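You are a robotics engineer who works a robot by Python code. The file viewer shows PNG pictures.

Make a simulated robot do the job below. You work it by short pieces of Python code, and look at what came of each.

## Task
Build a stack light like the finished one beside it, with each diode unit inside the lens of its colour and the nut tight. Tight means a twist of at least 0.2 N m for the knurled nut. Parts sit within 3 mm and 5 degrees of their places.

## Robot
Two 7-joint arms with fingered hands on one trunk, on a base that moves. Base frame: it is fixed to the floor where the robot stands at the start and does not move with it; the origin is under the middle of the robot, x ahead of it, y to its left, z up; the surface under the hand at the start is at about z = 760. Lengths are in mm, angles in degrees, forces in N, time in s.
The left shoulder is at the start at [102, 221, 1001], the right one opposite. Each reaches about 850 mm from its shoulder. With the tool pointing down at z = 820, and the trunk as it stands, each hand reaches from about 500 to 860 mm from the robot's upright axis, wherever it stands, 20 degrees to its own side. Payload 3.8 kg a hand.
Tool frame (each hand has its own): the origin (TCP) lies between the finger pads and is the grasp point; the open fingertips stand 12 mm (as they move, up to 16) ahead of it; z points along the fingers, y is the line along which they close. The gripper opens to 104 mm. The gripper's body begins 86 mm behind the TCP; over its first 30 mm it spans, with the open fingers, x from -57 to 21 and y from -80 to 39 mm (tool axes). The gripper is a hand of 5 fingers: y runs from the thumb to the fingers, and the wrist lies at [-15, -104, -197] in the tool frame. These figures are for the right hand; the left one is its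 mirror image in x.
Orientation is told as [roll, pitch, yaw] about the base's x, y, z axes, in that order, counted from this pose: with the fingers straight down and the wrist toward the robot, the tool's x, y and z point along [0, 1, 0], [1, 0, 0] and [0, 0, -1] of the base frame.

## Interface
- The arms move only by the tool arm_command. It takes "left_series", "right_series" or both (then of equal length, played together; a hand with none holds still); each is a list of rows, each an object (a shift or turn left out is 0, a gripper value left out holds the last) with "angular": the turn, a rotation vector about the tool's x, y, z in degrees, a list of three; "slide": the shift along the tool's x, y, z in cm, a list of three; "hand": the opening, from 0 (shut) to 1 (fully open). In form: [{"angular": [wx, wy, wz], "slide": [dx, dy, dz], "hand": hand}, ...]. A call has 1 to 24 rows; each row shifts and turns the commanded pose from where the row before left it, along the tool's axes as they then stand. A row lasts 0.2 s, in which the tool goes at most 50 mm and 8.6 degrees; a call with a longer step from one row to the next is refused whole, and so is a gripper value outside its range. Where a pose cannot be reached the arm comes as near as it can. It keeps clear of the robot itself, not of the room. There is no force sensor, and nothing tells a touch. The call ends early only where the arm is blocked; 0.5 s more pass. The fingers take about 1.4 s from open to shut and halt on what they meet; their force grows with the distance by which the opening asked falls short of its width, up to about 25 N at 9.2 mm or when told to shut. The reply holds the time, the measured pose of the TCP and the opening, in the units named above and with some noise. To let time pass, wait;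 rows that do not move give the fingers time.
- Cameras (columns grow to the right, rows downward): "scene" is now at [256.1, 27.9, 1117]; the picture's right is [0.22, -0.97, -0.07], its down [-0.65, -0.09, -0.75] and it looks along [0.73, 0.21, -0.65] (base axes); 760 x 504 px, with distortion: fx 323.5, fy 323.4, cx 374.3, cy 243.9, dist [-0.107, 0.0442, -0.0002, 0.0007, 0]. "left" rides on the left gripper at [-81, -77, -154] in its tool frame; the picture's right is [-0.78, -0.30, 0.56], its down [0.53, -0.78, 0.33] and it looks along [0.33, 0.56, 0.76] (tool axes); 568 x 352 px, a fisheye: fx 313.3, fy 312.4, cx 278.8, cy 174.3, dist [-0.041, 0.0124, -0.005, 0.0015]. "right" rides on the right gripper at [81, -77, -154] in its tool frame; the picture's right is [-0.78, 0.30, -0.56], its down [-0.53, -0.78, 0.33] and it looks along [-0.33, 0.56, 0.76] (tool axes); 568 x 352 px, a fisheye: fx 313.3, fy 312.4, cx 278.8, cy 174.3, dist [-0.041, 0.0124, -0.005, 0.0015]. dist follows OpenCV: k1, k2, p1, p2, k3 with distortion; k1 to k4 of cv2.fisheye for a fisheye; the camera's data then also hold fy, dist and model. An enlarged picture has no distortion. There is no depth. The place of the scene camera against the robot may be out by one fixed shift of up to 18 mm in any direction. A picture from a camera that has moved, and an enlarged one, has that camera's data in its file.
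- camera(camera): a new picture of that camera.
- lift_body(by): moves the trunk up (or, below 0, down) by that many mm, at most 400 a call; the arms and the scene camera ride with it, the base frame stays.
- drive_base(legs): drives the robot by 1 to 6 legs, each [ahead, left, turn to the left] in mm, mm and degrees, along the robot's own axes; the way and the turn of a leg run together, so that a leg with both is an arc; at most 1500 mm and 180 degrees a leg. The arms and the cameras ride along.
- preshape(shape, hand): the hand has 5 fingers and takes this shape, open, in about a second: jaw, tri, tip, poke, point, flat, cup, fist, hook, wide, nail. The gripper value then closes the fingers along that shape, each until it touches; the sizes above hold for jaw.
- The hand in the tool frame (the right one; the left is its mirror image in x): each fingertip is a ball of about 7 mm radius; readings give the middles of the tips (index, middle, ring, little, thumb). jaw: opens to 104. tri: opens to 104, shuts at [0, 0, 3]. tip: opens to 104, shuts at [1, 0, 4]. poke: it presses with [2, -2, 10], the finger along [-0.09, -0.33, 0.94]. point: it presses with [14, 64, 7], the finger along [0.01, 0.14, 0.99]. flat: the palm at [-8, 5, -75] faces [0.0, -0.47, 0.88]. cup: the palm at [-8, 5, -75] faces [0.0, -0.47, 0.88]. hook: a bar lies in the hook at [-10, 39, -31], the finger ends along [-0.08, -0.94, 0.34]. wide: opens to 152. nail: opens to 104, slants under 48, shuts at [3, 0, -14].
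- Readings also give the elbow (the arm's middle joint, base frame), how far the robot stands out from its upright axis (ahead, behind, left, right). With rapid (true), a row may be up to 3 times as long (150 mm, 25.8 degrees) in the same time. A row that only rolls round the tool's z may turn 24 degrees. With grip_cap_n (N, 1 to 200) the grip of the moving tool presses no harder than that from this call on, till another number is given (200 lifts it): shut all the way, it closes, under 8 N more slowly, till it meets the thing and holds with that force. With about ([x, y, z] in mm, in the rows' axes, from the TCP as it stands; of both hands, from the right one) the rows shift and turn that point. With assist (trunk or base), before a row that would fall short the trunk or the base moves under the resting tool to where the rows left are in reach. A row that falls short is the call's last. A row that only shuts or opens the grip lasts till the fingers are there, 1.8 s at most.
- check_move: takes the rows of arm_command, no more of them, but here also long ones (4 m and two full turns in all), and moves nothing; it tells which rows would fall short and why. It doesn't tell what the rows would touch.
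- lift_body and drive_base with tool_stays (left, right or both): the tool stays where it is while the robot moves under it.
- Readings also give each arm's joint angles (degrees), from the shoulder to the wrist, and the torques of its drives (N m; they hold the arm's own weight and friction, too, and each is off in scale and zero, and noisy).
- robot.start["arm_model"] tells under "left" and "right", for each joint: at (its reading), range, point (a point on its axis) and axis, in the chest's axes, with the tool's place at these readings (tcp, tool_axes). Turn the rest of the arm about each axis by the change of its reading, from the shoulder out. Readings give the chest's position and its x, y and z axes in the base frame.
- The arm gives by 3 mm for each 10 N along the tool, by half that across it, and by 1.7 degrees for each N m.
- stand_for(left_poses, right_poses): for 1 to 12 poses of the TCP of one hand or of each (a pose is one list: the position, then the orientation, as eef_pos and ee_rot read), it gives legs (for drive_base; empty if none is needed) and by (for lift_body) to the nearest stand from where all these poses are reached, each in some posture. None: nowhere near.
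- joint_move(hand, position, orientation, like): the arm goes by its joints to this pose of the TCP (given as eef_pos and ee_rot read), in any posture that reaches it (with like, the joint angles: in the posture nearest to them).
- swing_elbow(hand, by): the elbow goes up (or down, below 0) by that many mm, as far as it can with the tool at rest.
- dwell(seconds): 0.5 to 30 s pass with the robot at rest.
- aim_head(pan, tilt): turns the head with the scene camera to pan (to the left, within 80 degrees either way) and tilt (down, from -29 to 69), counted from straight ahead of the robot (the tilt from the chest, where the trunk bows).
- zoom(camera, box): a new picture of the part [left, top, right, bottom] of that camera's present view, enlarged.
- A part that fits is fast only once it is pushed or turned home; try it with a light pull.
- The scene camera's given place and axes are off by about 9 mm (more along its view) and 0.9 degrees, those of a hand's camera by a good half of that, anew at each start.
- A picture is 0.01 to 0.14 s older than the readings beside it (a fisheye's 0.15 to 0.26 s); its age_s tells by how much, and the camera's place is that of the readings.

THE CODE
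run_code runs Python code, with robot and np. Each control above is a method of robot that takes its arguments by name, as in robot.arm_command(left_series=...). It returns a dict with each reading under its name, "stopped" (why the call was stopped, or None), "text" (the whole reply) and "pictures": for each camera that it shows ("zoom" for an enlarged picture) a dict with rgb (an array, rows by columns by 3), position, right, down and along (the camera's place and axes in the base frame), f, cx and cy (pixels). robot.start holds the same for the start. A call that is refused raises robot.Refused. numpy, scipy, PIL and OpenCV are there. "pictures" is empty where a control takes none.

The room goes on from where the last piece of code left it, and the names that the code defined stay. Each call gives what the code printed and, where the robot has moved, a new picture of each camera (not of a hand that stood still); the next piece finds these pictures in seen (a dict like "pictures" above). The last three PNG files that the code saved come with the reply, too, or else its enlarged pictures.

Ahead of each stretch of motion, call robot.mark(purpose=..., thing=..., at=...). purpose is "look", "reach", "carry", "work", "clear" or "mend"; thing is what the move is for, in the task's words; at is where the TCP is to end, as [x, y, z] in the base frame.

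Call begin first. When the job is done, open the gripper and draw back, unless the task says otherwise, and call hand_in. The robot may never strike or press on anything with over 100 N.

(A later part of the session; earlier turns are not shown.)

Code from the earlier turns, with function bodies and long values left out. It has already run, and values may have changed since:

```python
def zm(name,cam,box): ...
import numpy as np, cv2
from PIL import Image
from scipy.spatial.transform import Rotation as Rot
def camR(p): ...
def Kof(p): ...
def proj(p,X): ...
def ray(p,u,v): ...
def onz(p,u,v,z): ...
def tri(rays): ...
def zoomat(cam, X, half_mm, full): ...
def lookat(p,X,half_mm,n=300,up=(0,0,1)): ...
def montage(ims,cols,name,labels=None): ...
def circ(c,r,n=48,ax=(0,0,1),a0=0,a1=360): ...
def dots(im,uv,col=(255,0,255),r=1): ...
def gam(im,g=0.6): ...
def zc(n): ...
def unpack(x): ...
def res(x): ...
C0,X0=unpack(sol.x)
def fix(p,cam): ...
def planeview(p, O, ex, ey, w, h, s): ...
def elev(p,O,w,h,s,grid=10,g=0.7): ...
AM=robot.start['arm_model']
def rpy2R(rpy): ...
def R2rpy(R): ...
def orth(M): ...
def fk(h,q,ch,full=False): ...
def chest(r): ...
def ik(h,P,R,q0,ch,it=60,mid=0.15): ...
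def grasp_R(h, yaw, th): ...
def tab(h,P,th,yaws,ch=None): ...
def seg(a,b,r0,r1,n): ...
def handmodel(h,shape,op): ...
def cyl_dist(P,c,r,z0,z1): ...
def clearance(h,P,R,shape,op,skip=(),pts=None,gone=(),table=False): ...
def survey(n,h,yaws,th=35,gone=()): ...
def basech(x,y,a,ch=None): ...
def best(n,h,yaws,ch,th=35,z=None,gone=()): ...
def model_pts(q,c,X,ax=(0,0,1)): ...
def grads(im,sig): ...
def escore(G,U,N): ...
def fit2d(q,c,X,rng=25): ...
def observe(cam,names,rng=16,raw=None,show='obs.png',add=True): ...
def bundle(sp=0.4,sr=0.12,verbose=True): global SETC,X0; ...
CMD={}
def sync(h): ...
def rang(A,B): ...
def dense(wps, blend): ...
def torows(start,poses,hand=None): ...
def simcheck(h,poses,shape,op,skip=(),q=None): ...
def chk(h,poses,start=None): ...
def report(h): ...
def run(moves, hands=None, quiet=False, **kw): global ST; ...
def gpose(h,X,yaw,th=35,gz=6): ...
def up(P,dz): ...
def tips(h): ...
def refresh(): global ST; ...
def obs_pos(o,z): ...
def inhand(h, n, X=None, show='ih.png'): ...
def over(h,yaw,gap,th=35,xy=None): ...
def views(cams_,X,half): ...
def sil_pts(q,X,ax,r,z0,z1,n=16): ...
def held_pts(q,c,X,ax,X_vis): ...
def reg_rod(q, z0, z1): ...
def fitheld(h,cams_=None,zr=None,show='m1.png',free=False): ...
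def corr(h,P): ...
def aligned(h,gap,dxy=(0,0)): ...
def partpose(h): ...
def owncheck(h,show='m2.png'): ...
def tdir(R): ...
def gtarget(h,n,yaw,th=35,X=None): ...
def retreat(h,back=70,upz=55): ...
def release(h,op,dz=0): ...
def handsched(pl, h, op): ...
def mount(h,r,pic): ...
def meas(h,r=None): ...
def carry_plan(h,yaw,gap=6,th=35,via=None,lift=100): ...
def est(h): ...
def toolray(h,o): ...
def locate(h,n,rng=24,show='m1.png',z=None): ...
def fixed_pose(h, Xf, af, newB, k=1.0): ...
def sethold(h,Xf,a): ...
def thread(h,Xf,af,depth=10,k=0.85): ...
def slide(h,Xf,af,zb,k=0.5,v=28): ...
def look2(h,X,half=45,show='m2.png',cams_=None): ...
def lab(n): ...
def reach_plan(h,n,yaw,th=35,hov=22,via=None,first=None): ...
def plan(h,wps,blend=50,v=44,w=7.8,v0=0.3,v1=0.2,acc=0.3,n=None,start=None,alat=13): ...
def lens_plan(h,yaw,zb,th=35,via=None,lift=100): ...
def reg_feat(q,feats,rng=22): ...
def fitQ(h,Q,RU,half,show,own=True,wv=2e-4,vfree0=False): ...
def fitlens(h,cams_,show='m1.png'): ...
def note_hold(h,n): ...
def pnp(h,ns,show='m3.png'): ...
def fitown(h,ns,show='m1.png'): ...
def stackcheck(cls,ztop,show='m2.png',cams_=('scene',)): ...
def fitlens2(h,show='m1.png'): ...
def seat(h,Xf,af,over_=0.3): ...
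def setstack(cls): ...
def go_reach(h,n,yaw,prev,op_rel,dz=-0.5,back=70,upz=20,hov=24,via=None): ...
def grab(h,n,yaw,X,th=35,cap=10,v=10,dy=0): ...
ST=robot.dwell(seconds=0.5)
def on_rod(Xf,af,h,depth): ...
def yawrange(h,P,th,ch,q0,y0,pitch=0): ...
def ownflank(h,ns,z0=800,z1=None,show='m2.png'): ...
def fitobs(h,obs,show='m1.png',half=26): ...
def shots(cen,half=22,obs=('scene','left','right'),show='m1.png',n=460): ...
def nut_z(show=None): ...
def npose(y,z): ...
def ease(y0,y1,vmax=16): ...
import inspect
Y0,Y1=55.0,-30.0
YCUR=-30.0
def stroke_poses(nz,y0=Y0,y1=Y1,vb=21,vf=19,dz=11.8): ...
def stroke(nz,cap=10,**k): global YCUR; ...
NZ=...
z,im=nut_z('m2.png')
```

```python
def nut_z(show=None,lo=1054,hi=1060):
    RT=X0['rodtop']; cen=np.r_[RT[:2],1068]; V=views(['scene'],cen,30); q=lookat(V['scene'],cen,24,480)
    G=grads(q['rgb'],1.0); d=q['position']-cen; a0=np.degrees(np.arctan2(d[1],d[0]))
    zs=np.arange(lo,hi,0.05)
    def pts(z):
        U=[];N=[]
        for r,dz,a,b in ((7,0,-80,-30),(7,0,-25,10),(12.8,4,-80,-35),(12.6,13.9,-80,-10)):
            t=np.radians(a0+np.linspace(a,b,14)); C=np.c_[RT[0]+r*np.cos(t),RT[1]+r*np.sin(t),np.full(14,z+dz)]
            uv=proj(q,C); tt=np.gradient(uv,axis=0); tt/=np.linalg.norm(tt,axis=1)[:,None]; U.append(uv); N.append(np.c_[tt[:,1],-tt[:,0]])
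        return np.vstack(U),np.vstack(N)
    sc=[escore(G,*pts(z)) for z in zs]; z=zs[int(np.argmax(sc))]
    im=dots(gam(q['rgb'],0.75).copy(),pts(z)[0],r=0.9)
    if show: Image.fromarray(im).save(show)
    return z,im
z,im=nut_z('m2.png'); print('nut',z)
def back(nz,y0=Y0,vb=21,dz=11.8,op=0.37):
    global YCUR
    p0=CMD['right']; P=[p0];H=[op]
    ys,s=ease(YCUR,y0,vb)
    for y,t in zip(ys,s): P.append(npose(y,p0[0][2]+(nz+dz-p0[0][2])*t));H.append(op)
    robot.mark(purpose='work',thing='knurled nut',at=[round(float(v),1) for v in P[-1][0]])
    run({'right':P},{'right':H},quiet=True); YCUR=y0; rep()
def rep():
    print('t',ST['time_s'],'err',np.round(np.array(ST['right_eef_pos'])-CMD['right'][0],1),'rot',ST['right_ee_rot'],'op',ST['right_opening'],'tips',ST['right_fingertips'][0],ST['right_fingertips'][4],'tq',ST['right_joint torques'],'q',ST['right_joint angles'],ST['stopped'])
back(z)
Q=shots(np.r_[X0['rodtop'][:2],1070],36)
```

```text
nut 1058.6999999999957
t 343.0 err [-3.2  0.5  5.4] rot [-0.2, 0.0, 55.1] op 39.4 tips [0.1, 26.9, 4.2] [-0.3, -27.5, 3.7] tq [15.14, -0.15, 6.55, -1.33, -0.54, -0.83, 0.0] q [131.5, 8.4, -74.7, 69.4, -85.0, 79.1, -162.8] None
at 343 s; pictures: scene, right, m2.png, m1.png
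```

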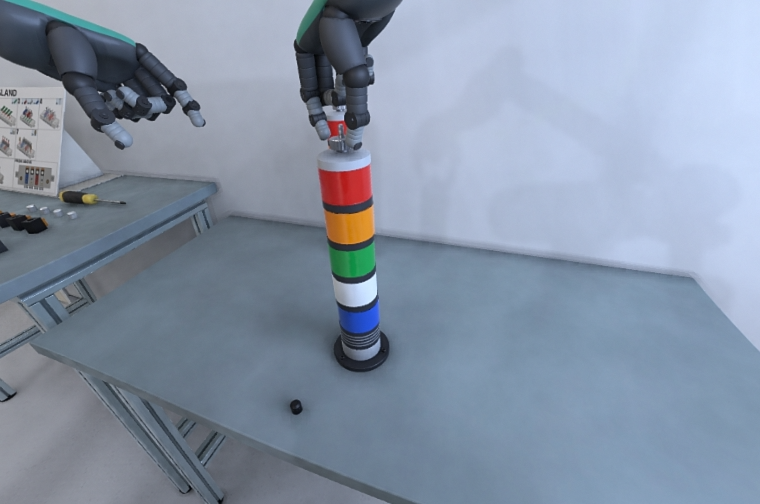

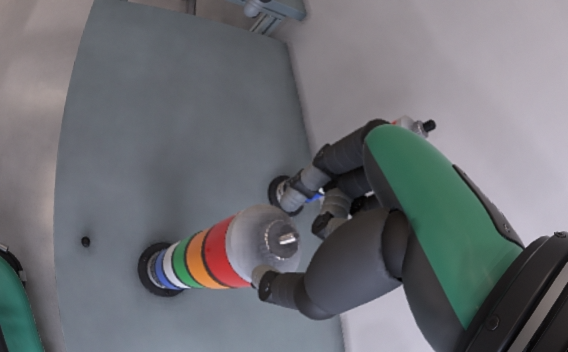

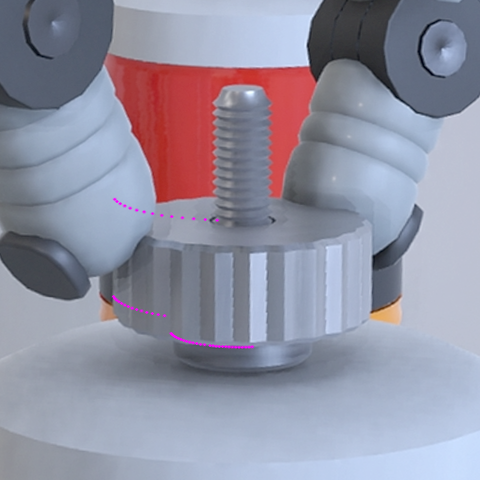

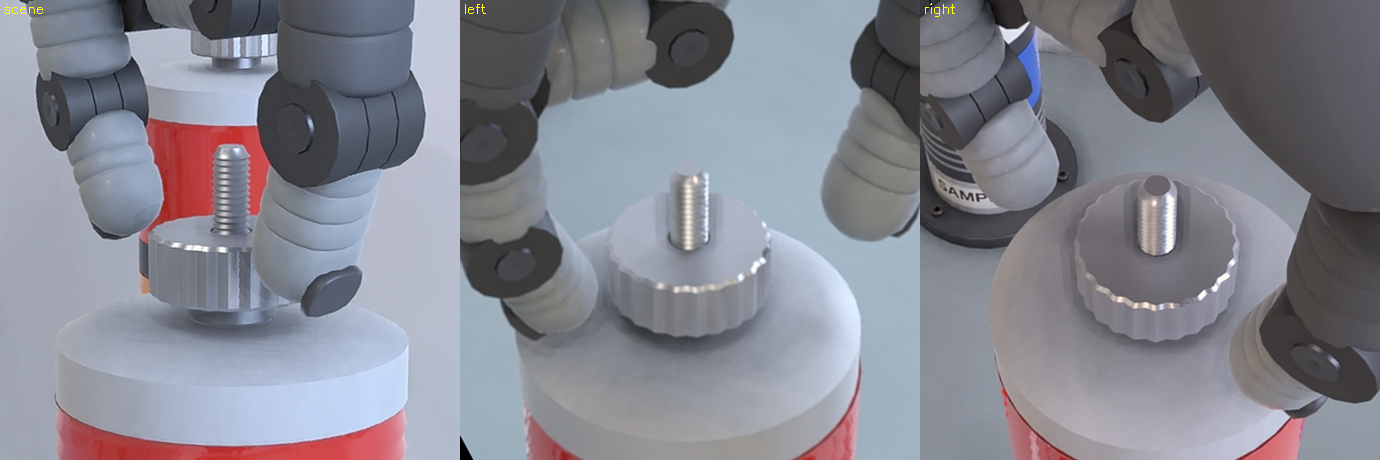

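```python
z,im=nut_z('m2.png',1055,1057.2); print('nut',z)
Ps=[];Cs=[]
for i in range(12):
    r=robot.camera(camera='right')
    if 'right_eef_pos' in r: Ps.append(r['right_eef_pos'])
    p=r['pictures']['right']; Cs.append(p['position'])
print(list(r.keys()))
print(np.mean(Ps,0) if Ps else None, np.std(Ps,0) if Ps else None, np.mean(Cs,0), np.std(Cs,0))
print(CMD['right'][0], est('right')[0])
R=CMD['right'][1]
print('from camera', np.mean(Cs,0)-R@np.array([81,-77,-154.]))
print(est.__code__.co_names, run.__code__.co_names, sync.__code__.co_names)
```

```text
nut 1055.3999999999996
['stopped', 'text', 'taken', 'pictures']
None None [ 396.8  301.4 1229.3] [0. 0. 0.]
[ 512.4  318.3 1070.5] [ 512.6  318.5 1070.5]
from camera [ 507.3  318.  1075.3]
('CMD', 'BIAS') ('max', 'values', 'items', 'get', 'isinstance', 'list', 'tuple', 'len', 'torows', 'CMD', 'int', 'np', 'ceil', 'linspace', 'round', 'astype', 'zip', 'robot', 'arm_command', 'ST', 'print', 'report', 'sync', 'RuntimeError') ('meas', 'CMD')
at 343 s; pictures: m2.png
```

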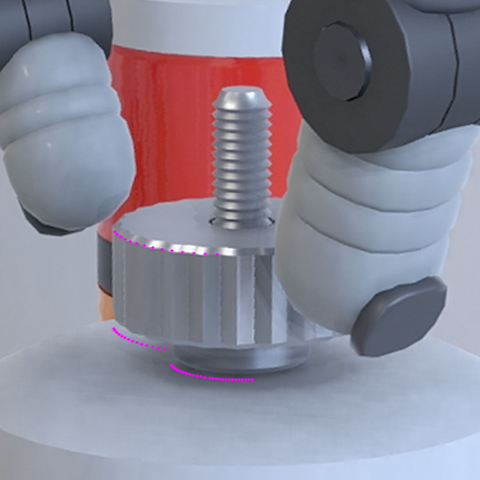

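```python
Q=shots(np.r_[X0['rodtop'][:2],1070],40,n=600)
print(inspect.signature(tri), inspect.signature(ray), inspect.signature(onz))
# overlay of predicted fingertip balls from the readings
def tipsW(p,R,h='right'):
    T=np.array(ST[h+'_fingertips']); return [p+R@T[0],p+R@T[4]]
pm=np.array(ST['right_eef_pos']); R=CMD['right'][1]
ims=[]
for k in ['scene','left']:
    q=Q[k]; im=gam(q['rgb'],0.75).copy()
    for c in tipsW(pm,R):
        d=c-q['position']; d/=np.linalg.norm(d); a=np.cross(d,[0,0,1]); a/=np.linalg.norm(a); b=np.cross(d,a)
        t=np.linspace(0,2*np.pi,40); im=dots(im,proj(q,c+7*(np.outer(np.cos(t),a)+np.outer(np.sin(t),b))),r=0.9)
    t=np.linspace(0,2*np.pi,60); RT_=X0['rodtop']
    im=dots(im,proj(q,np.c_[RT_[0]+13*np.cos(t),RT_[1]+13*np.sin(t),np.full(60,1070.0)]),r=0.9)
    ims.append(im)
Image.fromarray(np.hstack(ims)).save('m1.png')
print(pm,tipsW(pm,R))
```

```text
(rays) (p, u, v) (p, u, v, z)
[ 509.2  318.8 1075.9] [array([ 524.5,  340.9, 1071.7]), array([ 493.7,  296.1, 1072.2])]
at 343 s; pictures: m1.png
```

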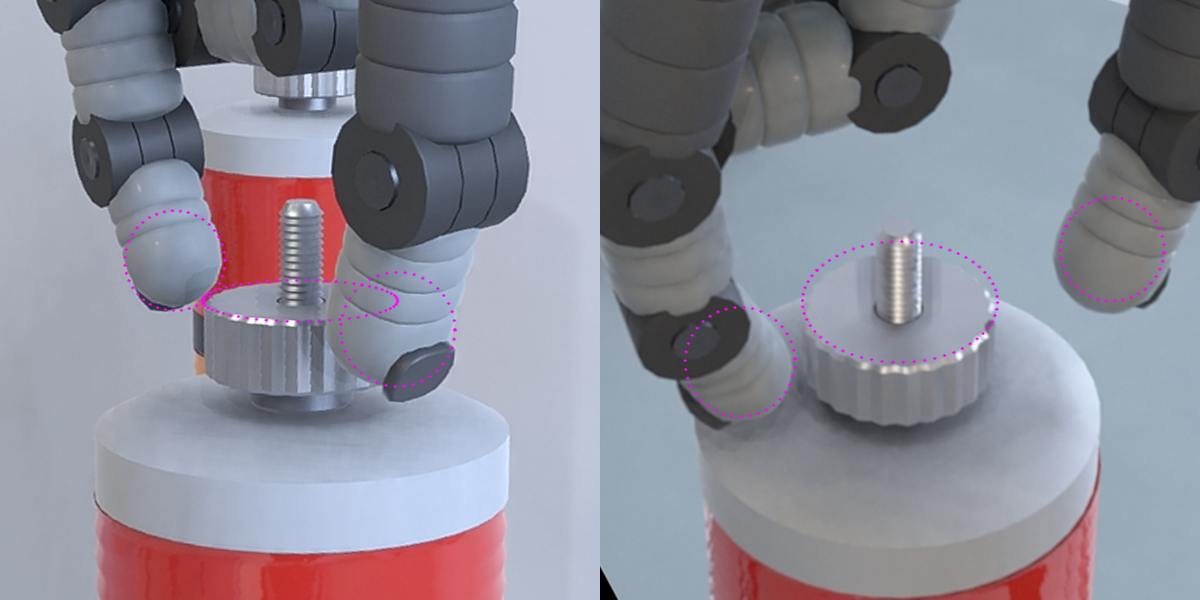

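```python
CMD['right']=(np.array([508.5,319.3,1075.6]),CMD['right'][1])
PIV=np.array([514.9,317.7,1069.3]); NOFF=np.zeros(3); ZG=1069.2
p0=CMD['right'][0]; G=npose(Y0,ZG)
robot.mark(purpose='work',thing='knurled nut',at=[514.9,317.7,ZG])
P=[(p0+(G[0]-p0)*np.array([0.65,0.65,0.45]),G[1]),G]
run({'right':P},{'right':[0.37,0.37]},quiet=True); rep()
Q=shots(np.r_[X0['rodtop'][:2],1066],36)
```

```text
t 343.7 err [ 1.8 -1.4 -1.1] rot [-0.2, 0.0, 55.1] op 39.4 tips [0.1, 26.9, 4.2] [-0.3, -27.5, 3.7] tq [15.46, 0.62, 6.77, -0.6, -0.48, -0.85, 0.03] q [130.6, 8.8, -75.1, 69.4, -85.4, 78.5, -163.5] None
at 344 s; pictures: scene, right, m1.png
```

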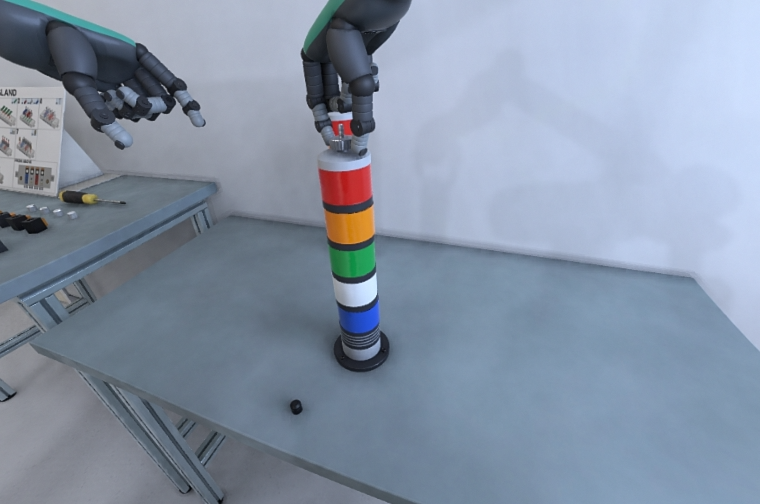

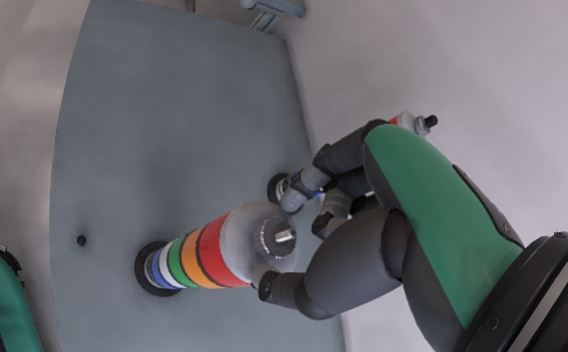

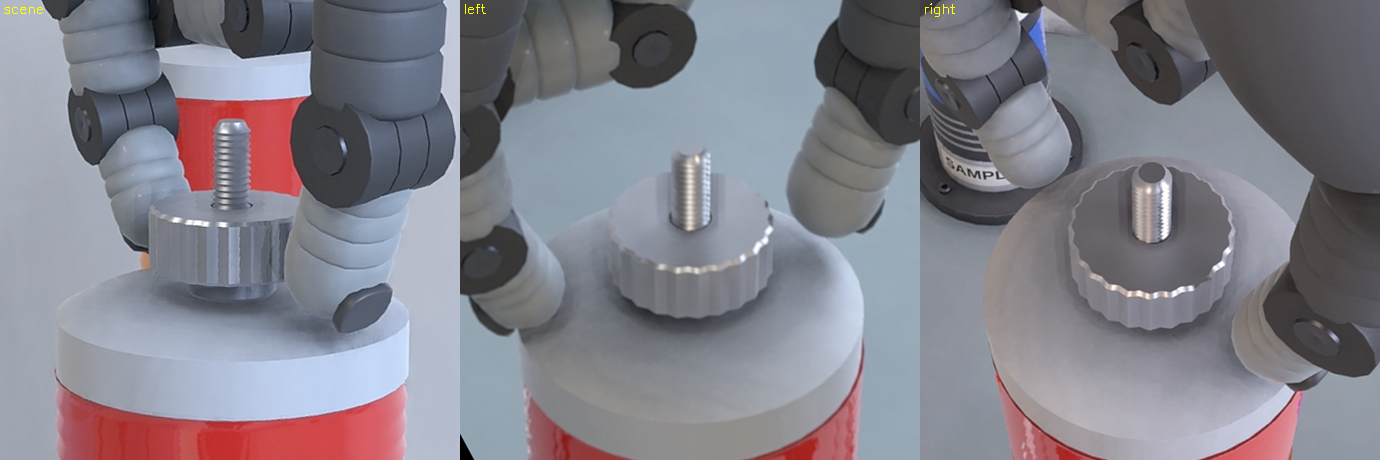

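```python
def tipover(pm=None,nzv=1056.05):
    Q=shots(np.r_[X0['rodtop'][:2],1066],40,obs=('scene','left'),n=600)
    R=CMD['right'][1]; pm=CMD['right'][0] if pm is None else pm
    ims=[]
    for k in ['scene','left']:
        q=Q[k]; im=gam(q['rgb'],0.75).copy()
        for c in tipsW(pm,R):
            d=c-q['position']; d/=np.linalg.norm(d); a=np.cross(d,[0,0,1]); a/=np.linalg.norm(a); b=np.cross(d,a)
            t=np.linspace(0,2*np.pi,40); im=dots(im,proj(q,c+7*(np.outer(np.cos(t),a)+np.outer(np.sin(t),b))),r=0.9)
        t=np.linspace(0,2*np.pi,60); RT_=X0['rodtop']
        im=dots(im,proj(q,np.c_[RT_[0]+13*np.cos(t),RT_[1]+13*np.sin(t),np.full(60,nzv+14)]),r=0.9)
        ims.append(im)
    Image.fromarray(np.hstack(ims)).save('m1.png')
tipover()
```

```text
at 344 s; pictures: m1.png
```

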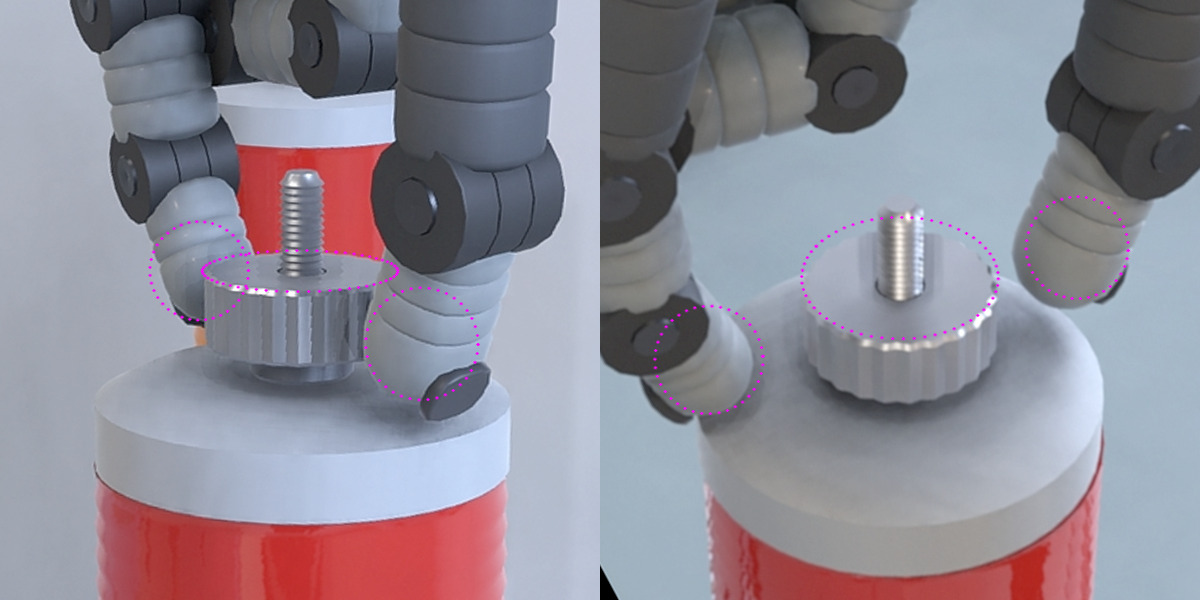

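```python
def fwd(cap,y1=Y1,vf=17,close=True):
    global YCUR
    p0=CMD['right']; P=[p0] if close else []; 
    ys,s=ease(YCUR,y1,vf)
    for y in ys: P.append(npose(y,p0[0][2]))
    robot.mark(purpose='work',thing='knurled nut',at=[round(float(v),1) for v in P[-1][0]])
    run({'right':P},{'right':[0.0]*len(P)},quiet=True,grip_cap_n=cap); YCUR=y1; rep()
fwd(14)
def nutpic(name='m2.png',zv=1055.6):
    RT_=X0['rodtop']; cen=np.r_[RT_[:2],1064]; V=views(['scene'],cen,26); q=lookat(V['scene'],cen,20,800)
    im=gam(q['rgb'],0.75).copy(); d=q['position']-cen; a0=np.degrees(np.arctan2(d[1],d[0]))
    for r,dz,a,b in ((7,0,-90,-50),(7,0,50,90),(12.8,4,-90,-60),(12.8,4,60,90)):
        t=np.radians(a0+np.linspace(a,b,8)); im=dots(im,proj(q,np.c_[RT_[0]+r*np.cos(t),RT_[1]+r*np.sin(t),np.full(8,zv+dz)]),r=1)
    Image.fromarray(im).save(name); return q
q1=nutpic()
Q=shots(np.r_[X0['rodtop'][:2],1066],30)
```

```text
t 346.8 err [-0.8 -0.5 -1.5] rot [-0.2, 0.0, -30.1] op 18.7 tips [0.9, 16.3, 4.0] [-0.5, -19.5, 3.0] tq [15.36, 3.63, 4.14, -2.86, -1.4, -0.98, 0.2] q [144.1, -16.4, -91.9, 44.8, -95.3, 109.0, -90.6] None
at 347 s; pictures: scene, right, m2.png, m1.png
```

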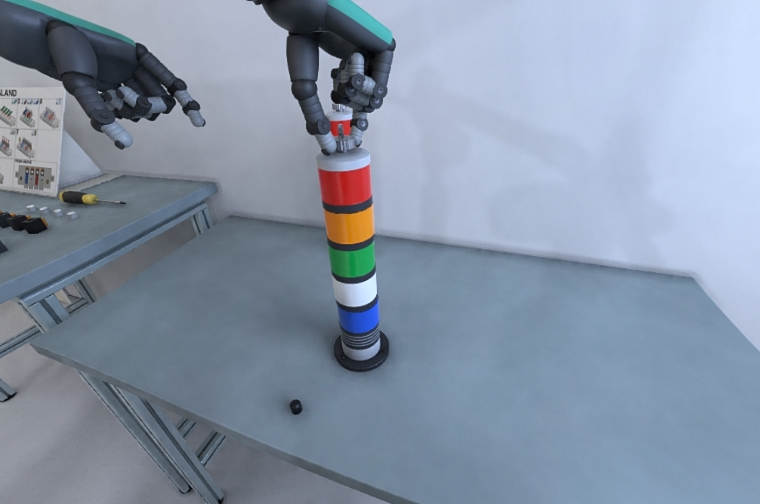

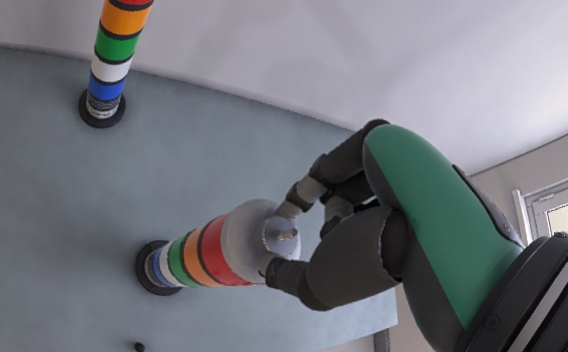

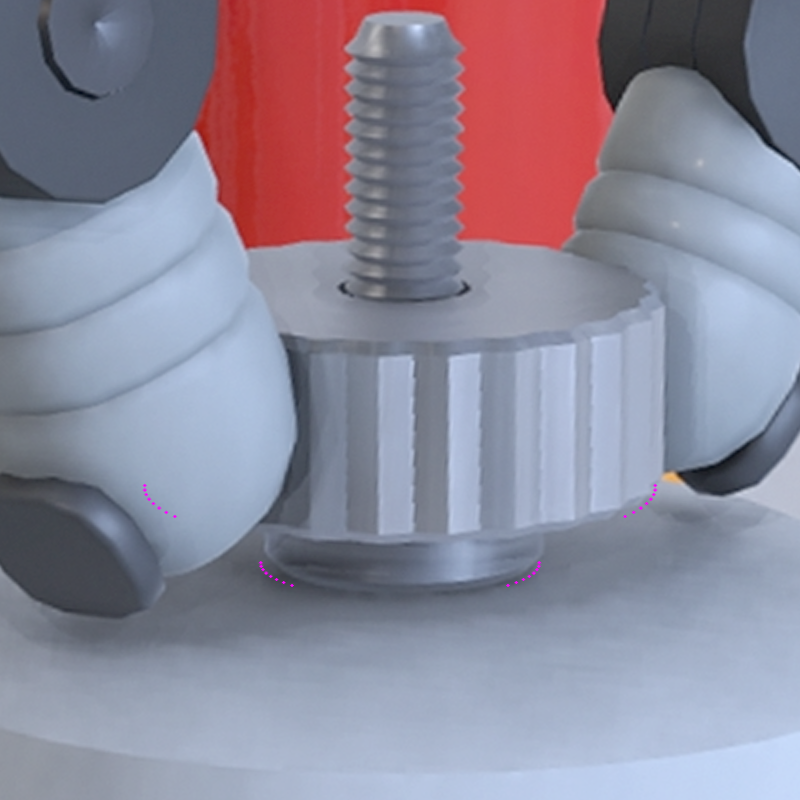

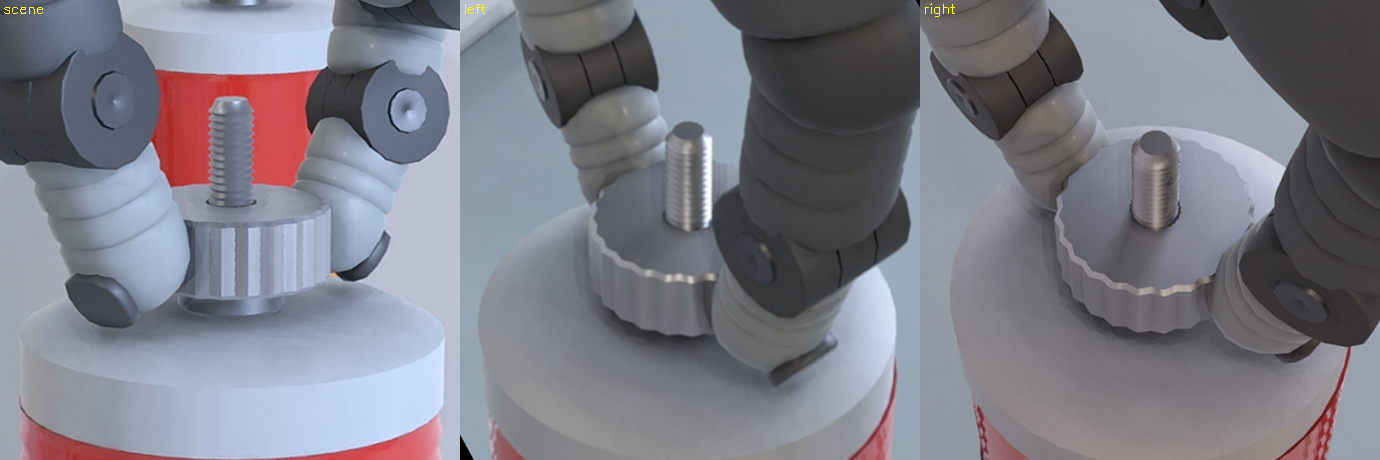

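```python
def nutprof(q):
    g=q['rgb'].astype(float).mean(2)
    from scipy.ndimage import gaussian_filter1d as gf
    def edge(c0,c1,r0,r1):
        p=g[:,c0:c1].mean(1); d=gf(p,2.0,order=1); a=np.abs(d[r0:r1]); i=int(a.argmax()); 
        w=a[max(i-3,0):i+4]; return r0+max(i-3,0)+(w*np.arange(len(w))).sum()/w.sum()
    return edge(385,425,3,25),edge(340,480,515,560),edge(340,480,750,790)
print('before',nutprof(q1))
p0=CMD['right']; P=[p0];H=[0.37]
ys,s=ease(YCUR,Y0,21)
PIV=np.array([514.6,317.9,0]); tgt=np.array([514.6,317.9,1070.5])
P.append((tgt,p0[1]));H.append(0.37)
for y in ys: P.append(npose(y,tgt[2]));H.append(0.37)
robot.mark(purpose='work',thing='knurled nut',at=tgt.tolist())
run({'right':P},{'right':H},quiet=True); YCUR=Y0; rep()
fwd(20,vf=13)
q2=nutpic(); print('after',nutprof(q2))
Q=shots(np.r_[X0['rodtop'][:2],1066],30)
```

```text
before (np.float64(11.124511046264551), np.float64(541.7764235132439), np.float64(772.8097576486323))
t 349.9 err [-0.1 -1.3  1.3] rot [-0.2, 0.0, 55.1] op 36.7 tips [-0.2, 26.5, 4.3] [-0.6, -27.6, 2.4] tq [15.91, -0.11, 6.77, -1.01, -0.45, -0.67, 0.03] q [130.8, 8.3, -74.8, 68.5, -85.3, 78.9, -163.8] None
t 353.1 err [ 0.2 -1.8  0.6] rot [0.2, -0.2, -30.4] op 16.4 tips [0.3, 14.9, 4.0] [-1.4, -19.7, 3.6] tq [14.92, 3.25, 4.37, -2.73, -1.04, -1.28, 0.24] q [144.2, -16.3, -91.7, 44.8, -95.6, 109.1, -90.2] None
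after (np.float64(12.125703646939966), np.float64(547.1278336844871), np.float64(775.775941139029))
at 353 s; pictures: scene, m2.png, m1.png
```

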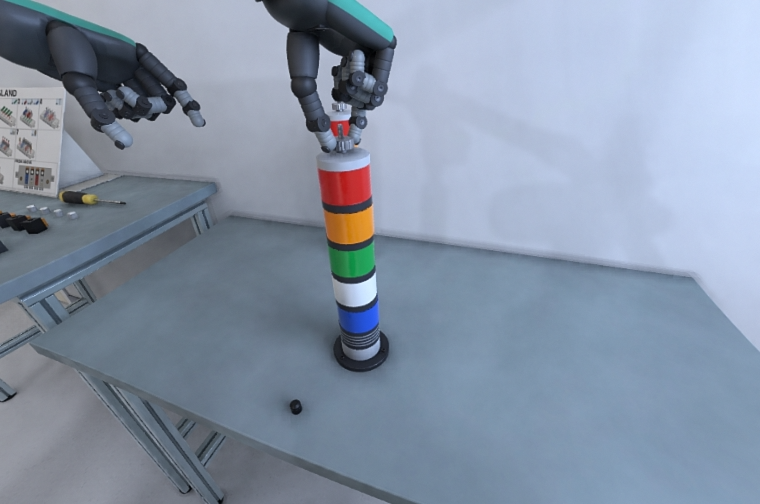

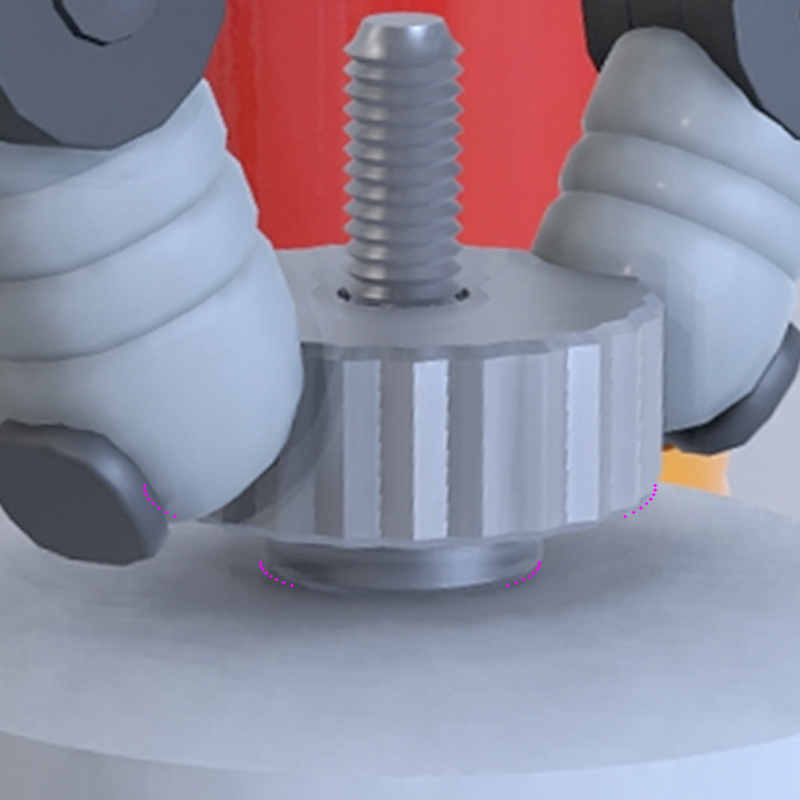

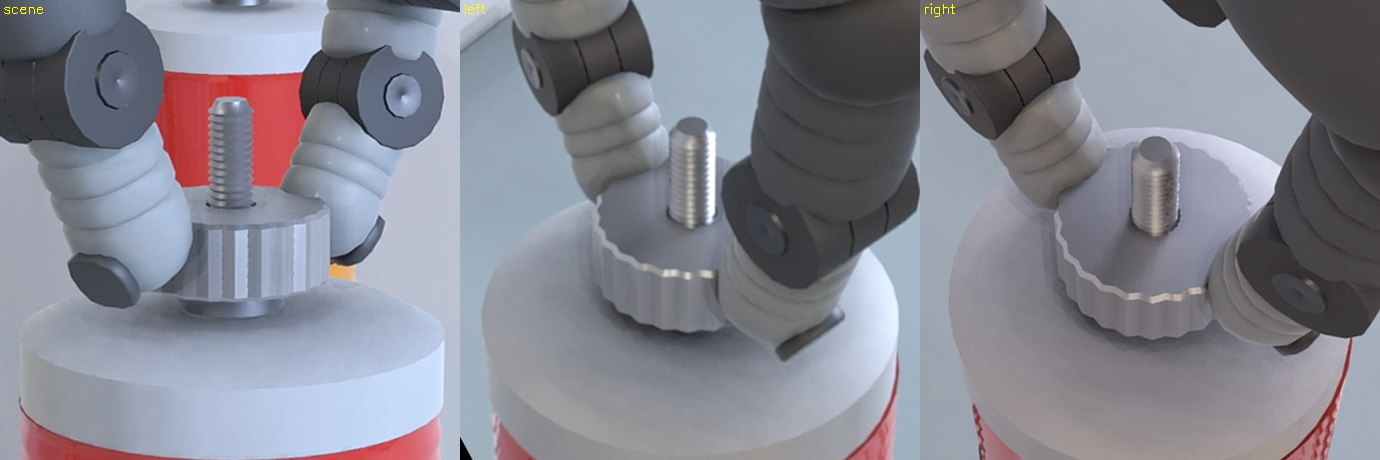

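```python
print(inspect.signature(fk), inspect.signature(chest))
ch=chest(ST) if len(inspect.signature(chest).parameters)>=1 else chest()
q=np.array(ST['right_joint angles'])
o=fk('right',q,ch); print([np.shape(x) for x in o], o[0])
def jac(q,ch):
    p0,R0=fk('right',q,ch)[:2]; J=np.zeros((6,7))
    for i in range(7):
        d=q.copy(); d[i]+=0.01; p,R=fk('right',d,ch)[:2]
        J[:3,i]=(p-p0)/1000/np.radians(0.01); J[3:,i]=Rot.from_matrix(R@R0.T).as_rotvec()/np.radians(0.01)
    return J
J=jac(q,ch); print(np.round(J,3))
TQ=np.array([[13.76,4.02,3.56,-1.72,-0.34,0.93,-0.21],[14.23,4.08,3.46,-2.6,-0.75,1.05,-0.15],[15.02,4.51,3.52,-3.09,-0.93,0.91,-0.13],[14.4,3.95,4.14,-2.72,-0.57,0.83,-0.09],[14.34,3.64,4.35,-2.28,-0.38,1.26,-0.27],[14.28,4.39,3.91,-2.72,-0.56,1.35,-0.19],[13.97,3.42,4.12,-2.25,-0.11,1.71,-0.31],[13.93,5.34,3.28,-2.43,-0.53,1.82,-0.3],[14.69,4.74,3.42,-2.38,-0.64,1.49,-0.32],[14.74,4.3,4.09,-2.06,-0.21,1.77,-0.35],[14.0,4.24,3.37,-1.94,-0.23,2.18,-0.39],[13.66,4.21,2.89,-2.2,-0.36,2.33,-0.38],[13.09,2.18,3.76,-1.34,0.7,2.55,-0.57],[15.36,3.63,4.14,-2.86,-1.4,-0.98,0.2],[14.92,3.25,4.37,-2.73,-1.04,-1.28,0.24]])
sg=np.array([.3,.3,.25,.25,.06,.06,.03])
def wrench(tq,base,J,prior=(30,30,30,0.1,0.1,5)):
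    A=np.vstack([J.T/sg[:,None],np.diag(1/np.array(prior))]); b=np.r_[(np.array(tq)-base)/sg,np.zeros(6)]
    return np.linalg.lstsq(A,b,rcond=None)[0]
TB=TQ[:4].mean(0)
np.set_printoptions(precision=2,suppress=True)
for t in TQ: print(wrench(t,TB,J))
```

```text
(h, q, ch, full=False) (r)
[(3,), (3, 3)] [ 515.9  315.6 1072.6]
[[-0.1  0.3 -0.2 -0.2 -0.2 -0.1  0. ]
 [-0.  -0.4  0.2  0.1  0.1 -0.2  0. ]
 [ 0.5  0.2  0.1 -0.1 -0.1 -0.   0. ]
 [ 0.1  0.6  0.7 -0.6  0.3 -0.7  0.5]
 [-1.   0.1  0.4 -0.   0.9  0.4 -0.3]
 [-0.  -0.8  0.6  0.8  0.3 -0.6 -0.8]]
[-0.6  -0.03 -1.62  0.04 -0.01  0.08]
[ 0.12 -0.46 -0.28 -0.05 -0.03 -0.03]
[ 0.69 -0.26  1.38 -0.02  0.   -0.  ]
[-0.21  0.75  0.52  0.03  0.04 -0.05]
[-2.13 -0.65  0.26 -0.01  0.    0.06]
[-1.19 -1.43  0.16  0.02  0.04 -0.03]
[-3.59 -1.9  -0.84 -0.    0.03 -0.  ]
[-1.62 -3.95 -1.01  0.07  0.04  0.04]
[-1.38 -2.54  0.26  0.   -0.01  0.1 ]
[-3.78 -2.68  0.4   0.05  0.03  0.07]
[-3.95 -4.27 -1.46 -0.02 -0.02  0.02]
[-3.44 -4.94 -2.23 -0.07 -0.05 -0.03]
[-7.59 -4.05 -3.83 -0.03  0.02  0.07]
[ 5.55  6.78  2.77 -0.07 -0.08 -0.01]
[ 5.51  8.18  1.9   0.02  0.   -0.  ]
at 353 s; pictures: none, as the robot has not moved
```

```python
def regrip(y0=Y0,zc=1069.7):
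    global YCUR
    p0=CMD['right']; P=[p0];H=[0.37]
    if abs(zc-p0[0][2])>0.05: P.append((np.r_[p0[0][:2],zc],p0[1]));H.append(0.37)
    ys,s=ease(YCUR,y0,21)
    for y in ys: P.append(npose(y,zc));H.append(0.37)
    robot.mark(purpose='work',thing='knurled nut',at=[round(float(v),1) for v in P[-1][0]])
    run({'right':P},{'right':H},quiet=True); YCUR=y0; rep()
regrip()
fwd(17,vf=12)
print(wrench(ST['right_joint torques'],TB,J))
q3=nutpic(); print('before',nutprof(q2),'after',nutprof(q3))
Q=shots(np.r_[X0['rodtop'][:2],1066],30)
```

```text
t 355.9 err [0.8 1.5 0.1] rot [0.2, -0.1, 55.0] op 40.2 tips [-0.8, 26.4, 3.8] [0.3, -27.6, 3.5] tq [15.39, 0.63, 6.78, -0.87, -0.37, -0.84, -0.01] q [130.6, 8.2, -74.6, 68.6, -85.5, 78.9, -163.5] None
t 359.2 err [ 0.4 -1.5  1.1] rot [0.1, -0.1, -30.1] op 18.9 tips [3.0, 14.6, 3.8] [-2.1, -19.0, 2.2] tq [14.23, 2.99, 4.12, -2.97, -1.09, -0.59, 0.19] q [145.0, -16.2, -93.0, 45.0, -93.9, 108.4, -90.4] None
[ 4.45  5.99  0.73 -0.08 -0.05 -0.11]
before (np.float64(12.125703646939966), np.float64(547.1278336844871), np.float64(775.775941139029)) after (np.float64(12.007990447231347), np.float64(550.1102079842076), np.float64(777.7899069968985))
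at 359 s; pictures: scene, m2.png, m1.png
```

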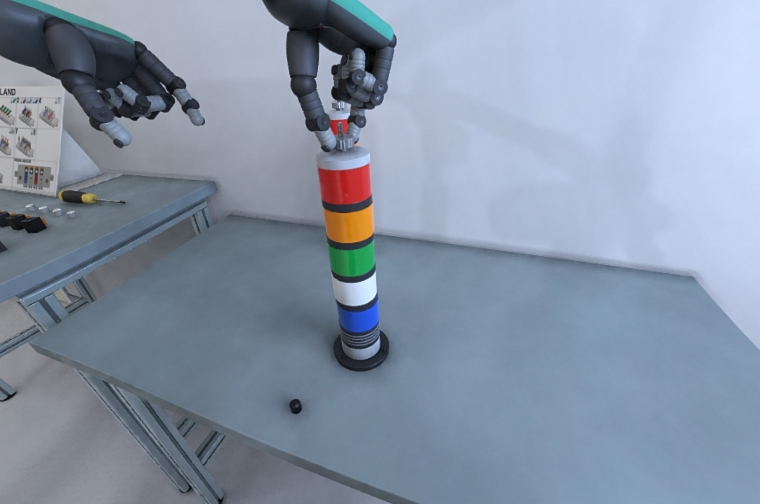

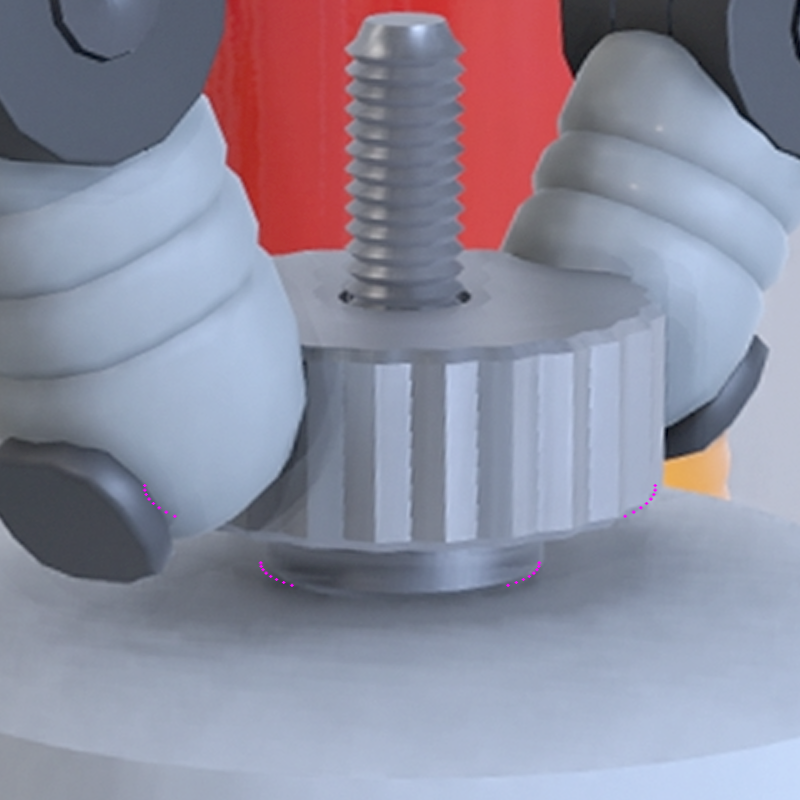

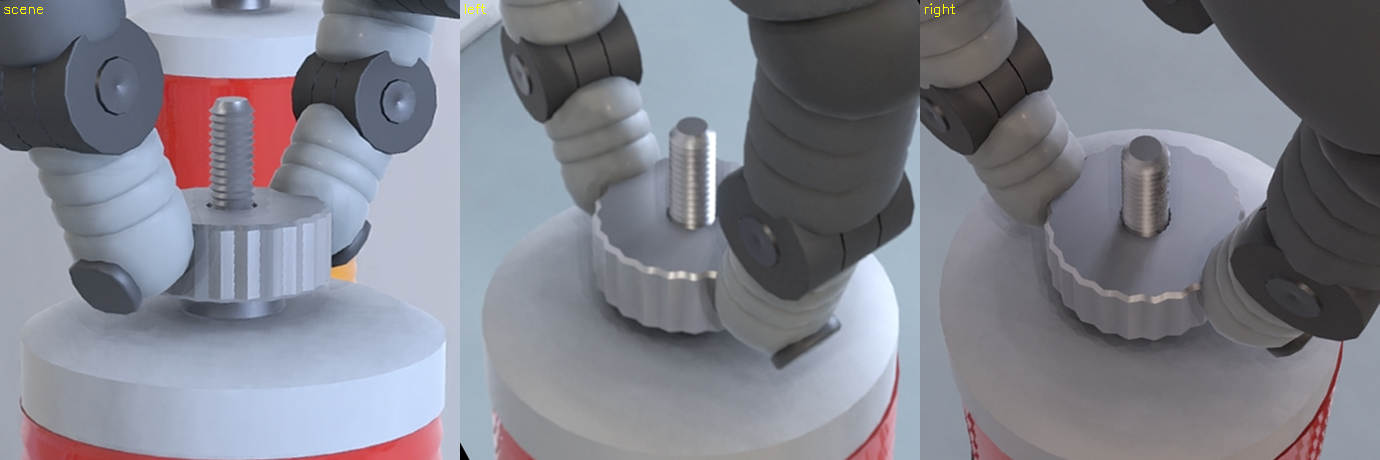

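```python
regrip(zc=1069.7)
fwd(200,vf=12)
def twist(n=3):
    global ST
    W=[];D=[]
    for i in range(n+1):
        if i: ST=robot.dwell(seconds=0.5)
        W.append(wrench(ST['right_joint torques'],TB,J)); T=ST['right_fingertips']; D.append([T[0][0],T[4][0],ST['right_opening']])
    print(np.array(W)); print(np.array(D)); print('mean Tz',np.mean(W,0)[5],'twist mm',np.mean(D,0))
twist(2)
q4=nutpic(); print('before',nutprof(q3),'after',nutprof(q4))
Q=shots(np.r_[X0['rodtop'][:2],1066],30)
```

```text
t 361.9 err [0.5 0.1 1.2] rot [0.0, 0.1, 55.1] op 38.2 tips [-0.2, 26.1, 3.9] [-0.1, -26.9, 3.1] tq [15.63, 0.59, 6.71, -0.58, -0.37, -0.69, 0.06] q [131.5, 8.3, -75.6, 68.4, -84.4, 78.5, -163.8] None
t 365.2 err [ 2.6 -0.3 -0.8] rot [0.3, -0.1, -30.1] op 15.9 tips [2.2, 15.0, 3.8] [-4.4, -18.2, 1.7] tq [13.49, 3.93, 3.71, -2.29, -0.74, -0.12, 0.13] q [144.7, -16.4, -92.5, 44.8, -94.5, 108.5, -90.2] None
[[ 3.29  3.82 -1.27  0.05  0.   -0.09]
 [ 3.14  5.31 -0.58  0.07  0.03 -0.03]
 [ 3.42  5.9  -1.02  0.05  0.01 -0.06]]
[[ 2.2 -4.4 15.9]
 [ 2.2 -0.1 15.9]
 [ 1.5  0.7 16. ]]
mean Tz -0.060551516150408165 twist mm [ 1.97 -1.27 15.93]
before (np.float64(12.007990447231347), np.float64(550.1102079842076), np.float64(777.7899069968985)) after (np.float64(12.114187603739108), np.float64(553.1227290912193), np.float64(780.7155581655782))
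at 366 s; pictures: scene, right, m2.png, m1.png
```

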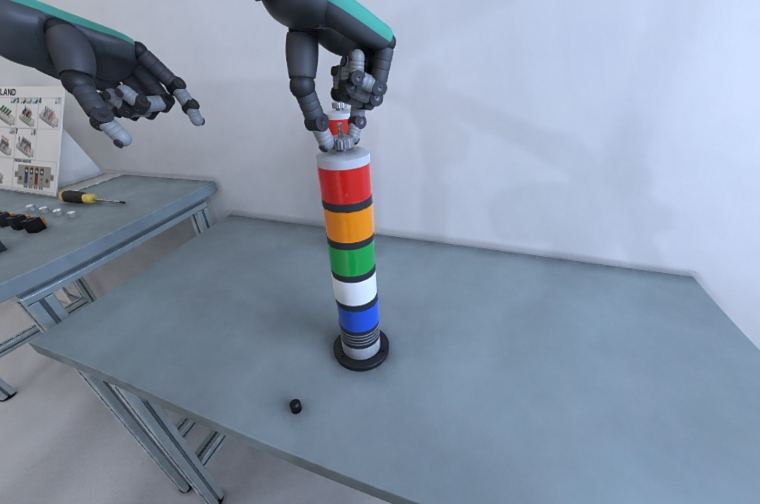

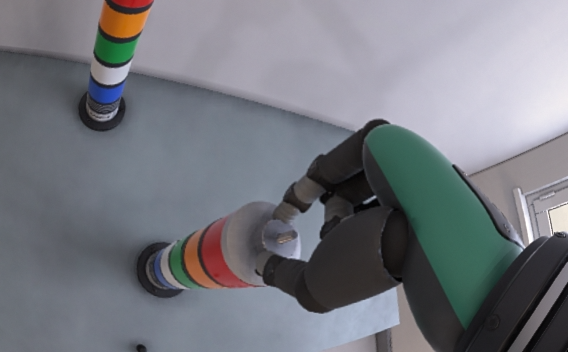

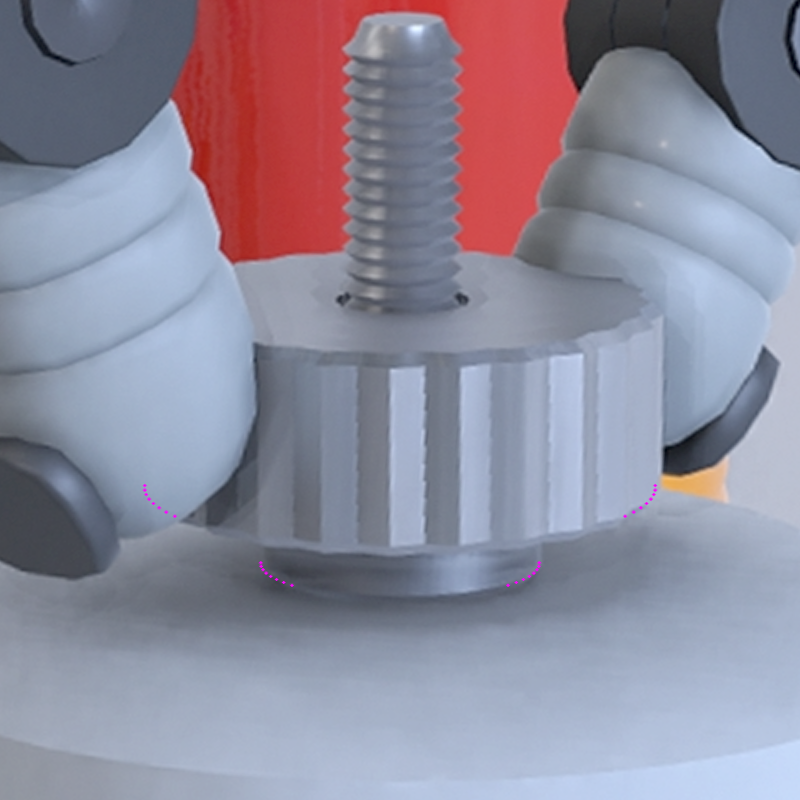

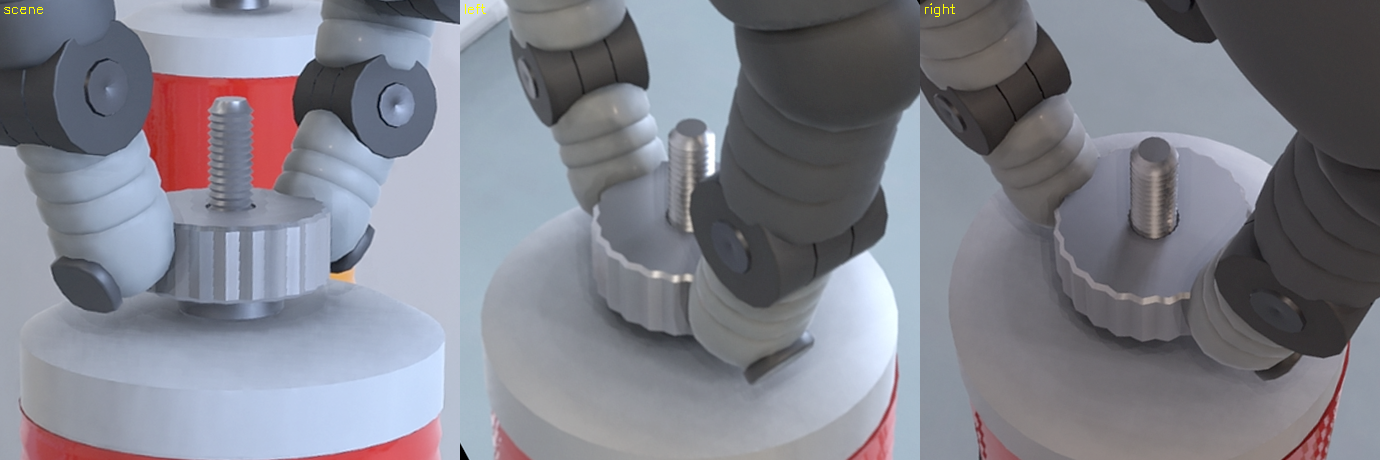

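```python
p0=CMD['right']; P=[p0];H=[0.37]
n=11; t=np.linspace(0,1,n+1)[1:]; s=t*t*(3-2*t)
ys=YCUR+(Y0-YCUR)*(0.35*s+0.65*t)
for y,a in zip(ys,s): P.append(npose(y,1069.7+24*a)); H.append(0.5)
print(np.abs(np.diff(np.r_[YCUR,ys])).max())
robot.mark(purpose='reach',thing='knurled nut',at=[514.6,317.9,1093.7])
run({'right':P},{'right':H},quiet=True); YCUR=Y0; rep()
ST=robot.preshape(shape='tri',hand='right'); print(ST['right_fingertips'],ST['right_opening'],ST['stopped'])
P=[npose(Y0,z) for z in (1091.5,1086,1080,1075,1072,1071,1071)]
robot.mark(purpose='reach',thing='knurled nut',at=[514.6,317.9,1071])
run({'right':P},{'right':[0.85,0.7,0.56,0.44,0.4,0.4,0.4]},quiet=True); rep(); print(ST['right_fingertips'])
Q=shots(np.r_[X0['rodtop'][:2],1066],40)
```

```text
9.068369646882033
Traceback (most recent call last):
  File "code136", line 7, in <module>
    run({'right':P},{'right':H},quiet=True); YCUR=Y0; rep()
    ~~~^^^^^^^^^^^^^^^^^^^^^^^^^^^^^^^^^^^^
Refused: row 6 steps farther than a row can; nothing moved
at 366 s; pictures: scene
```

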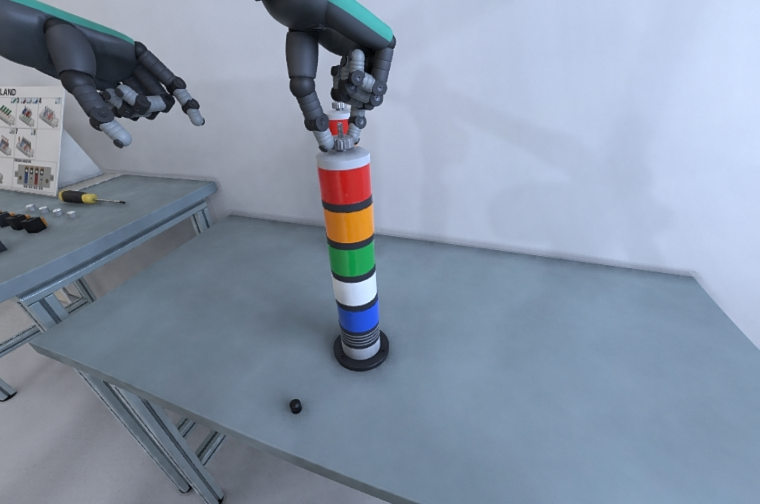

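```python
print(CMD['right'][0], R2rpy(CMD['right'][1]), YCUR)
assert abs(CMD['right'][0][2]-1069.7)<0.01
p0=CMD['right']; P=[p0];H=[0.37]
n=12; t=np.linspace(0,1,n+1)[1:]; s=t*t*(3-2*t)
ys=YCUR+(Y0-YCUR)*(0.35*s+0.65*t)
for y,a in zip(ys,s): P.append(npose(y,1069.7+24*a)); H.append(0.5)
print(np.abs(np.diff(np.r_[YCUR,ys])).max())
robot.mark(purpose='reach',thing='knurled nut',at=[514.6,317.9,1093.7])
run({'right':P},{'right':H},quiet=True); YCUR=Y0; rep()
ST=robot.preshape(shape='tri',hand='right'); print(ST['right_fingertips'],ST['right_opening'],ST['stopped'])
P=[npose(Y0,z) for z in (1091.5,1086,1080,1075,1072,1071,1071)]
robot.mark(purpose='reach',thing='knurled nut',at=[514.6,317.9,1071])
run({'right':P},{'right':[0.85,0.7,0.56,0.44,0.4,0.4,0.4]},quiet=True); rep(); print(ST['right_fingertips'])
Q=shots(np.r_[X0['rodtop'][:2],1066],40)
```

```text
[ 514.6  317.9 1069.7] [  0.   0. -30.] -30.0
8.288483796296298
t 370.1 err [1.4 0.9 1.1] rot [0.0, 0.2, 54.8] op 52.1 tips [0.3, 33.0, 3.9] [0.1, -33.5, 2.9] tq [15.09, 1.05, 6.6, -0.79, -0.32, -0.86, -0.05] q [133.4, 6.1, -73.8, 63.6, -84.0, 81.2, -165.4] None
[[9.6, 55.8, 3.2], [-8.7, 54.8, 4.9], [-25.3, -6.7, -54.9], [-36.1, -8.0, -61.6], [0.4, -59.3, 1.7]] 95.4 None
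t 372.8 err [-0.4 -0.3 -0.1] rot [0.0, 0.1, 55.0] op 41.4 tips [8.2, 26.9, 4.6] [0.0, -28.5, 3.3] tq [15.58, -0.29, 6.76, -1.21, -0.43, -0.72, -0.06] q [131.0, 8.3, -74.8, 68.6, -85.2, 79.1, -163.6] None
[[8.2, 26.9, 4.6], [-9.0, 26.6, 4.2], [-25.3, -6.7, -54.9], [-36.1, -8.0, -61.6], [0.0, -28.5, 3.3]]
at 373 s; pictures: scene, right, m1.png
```

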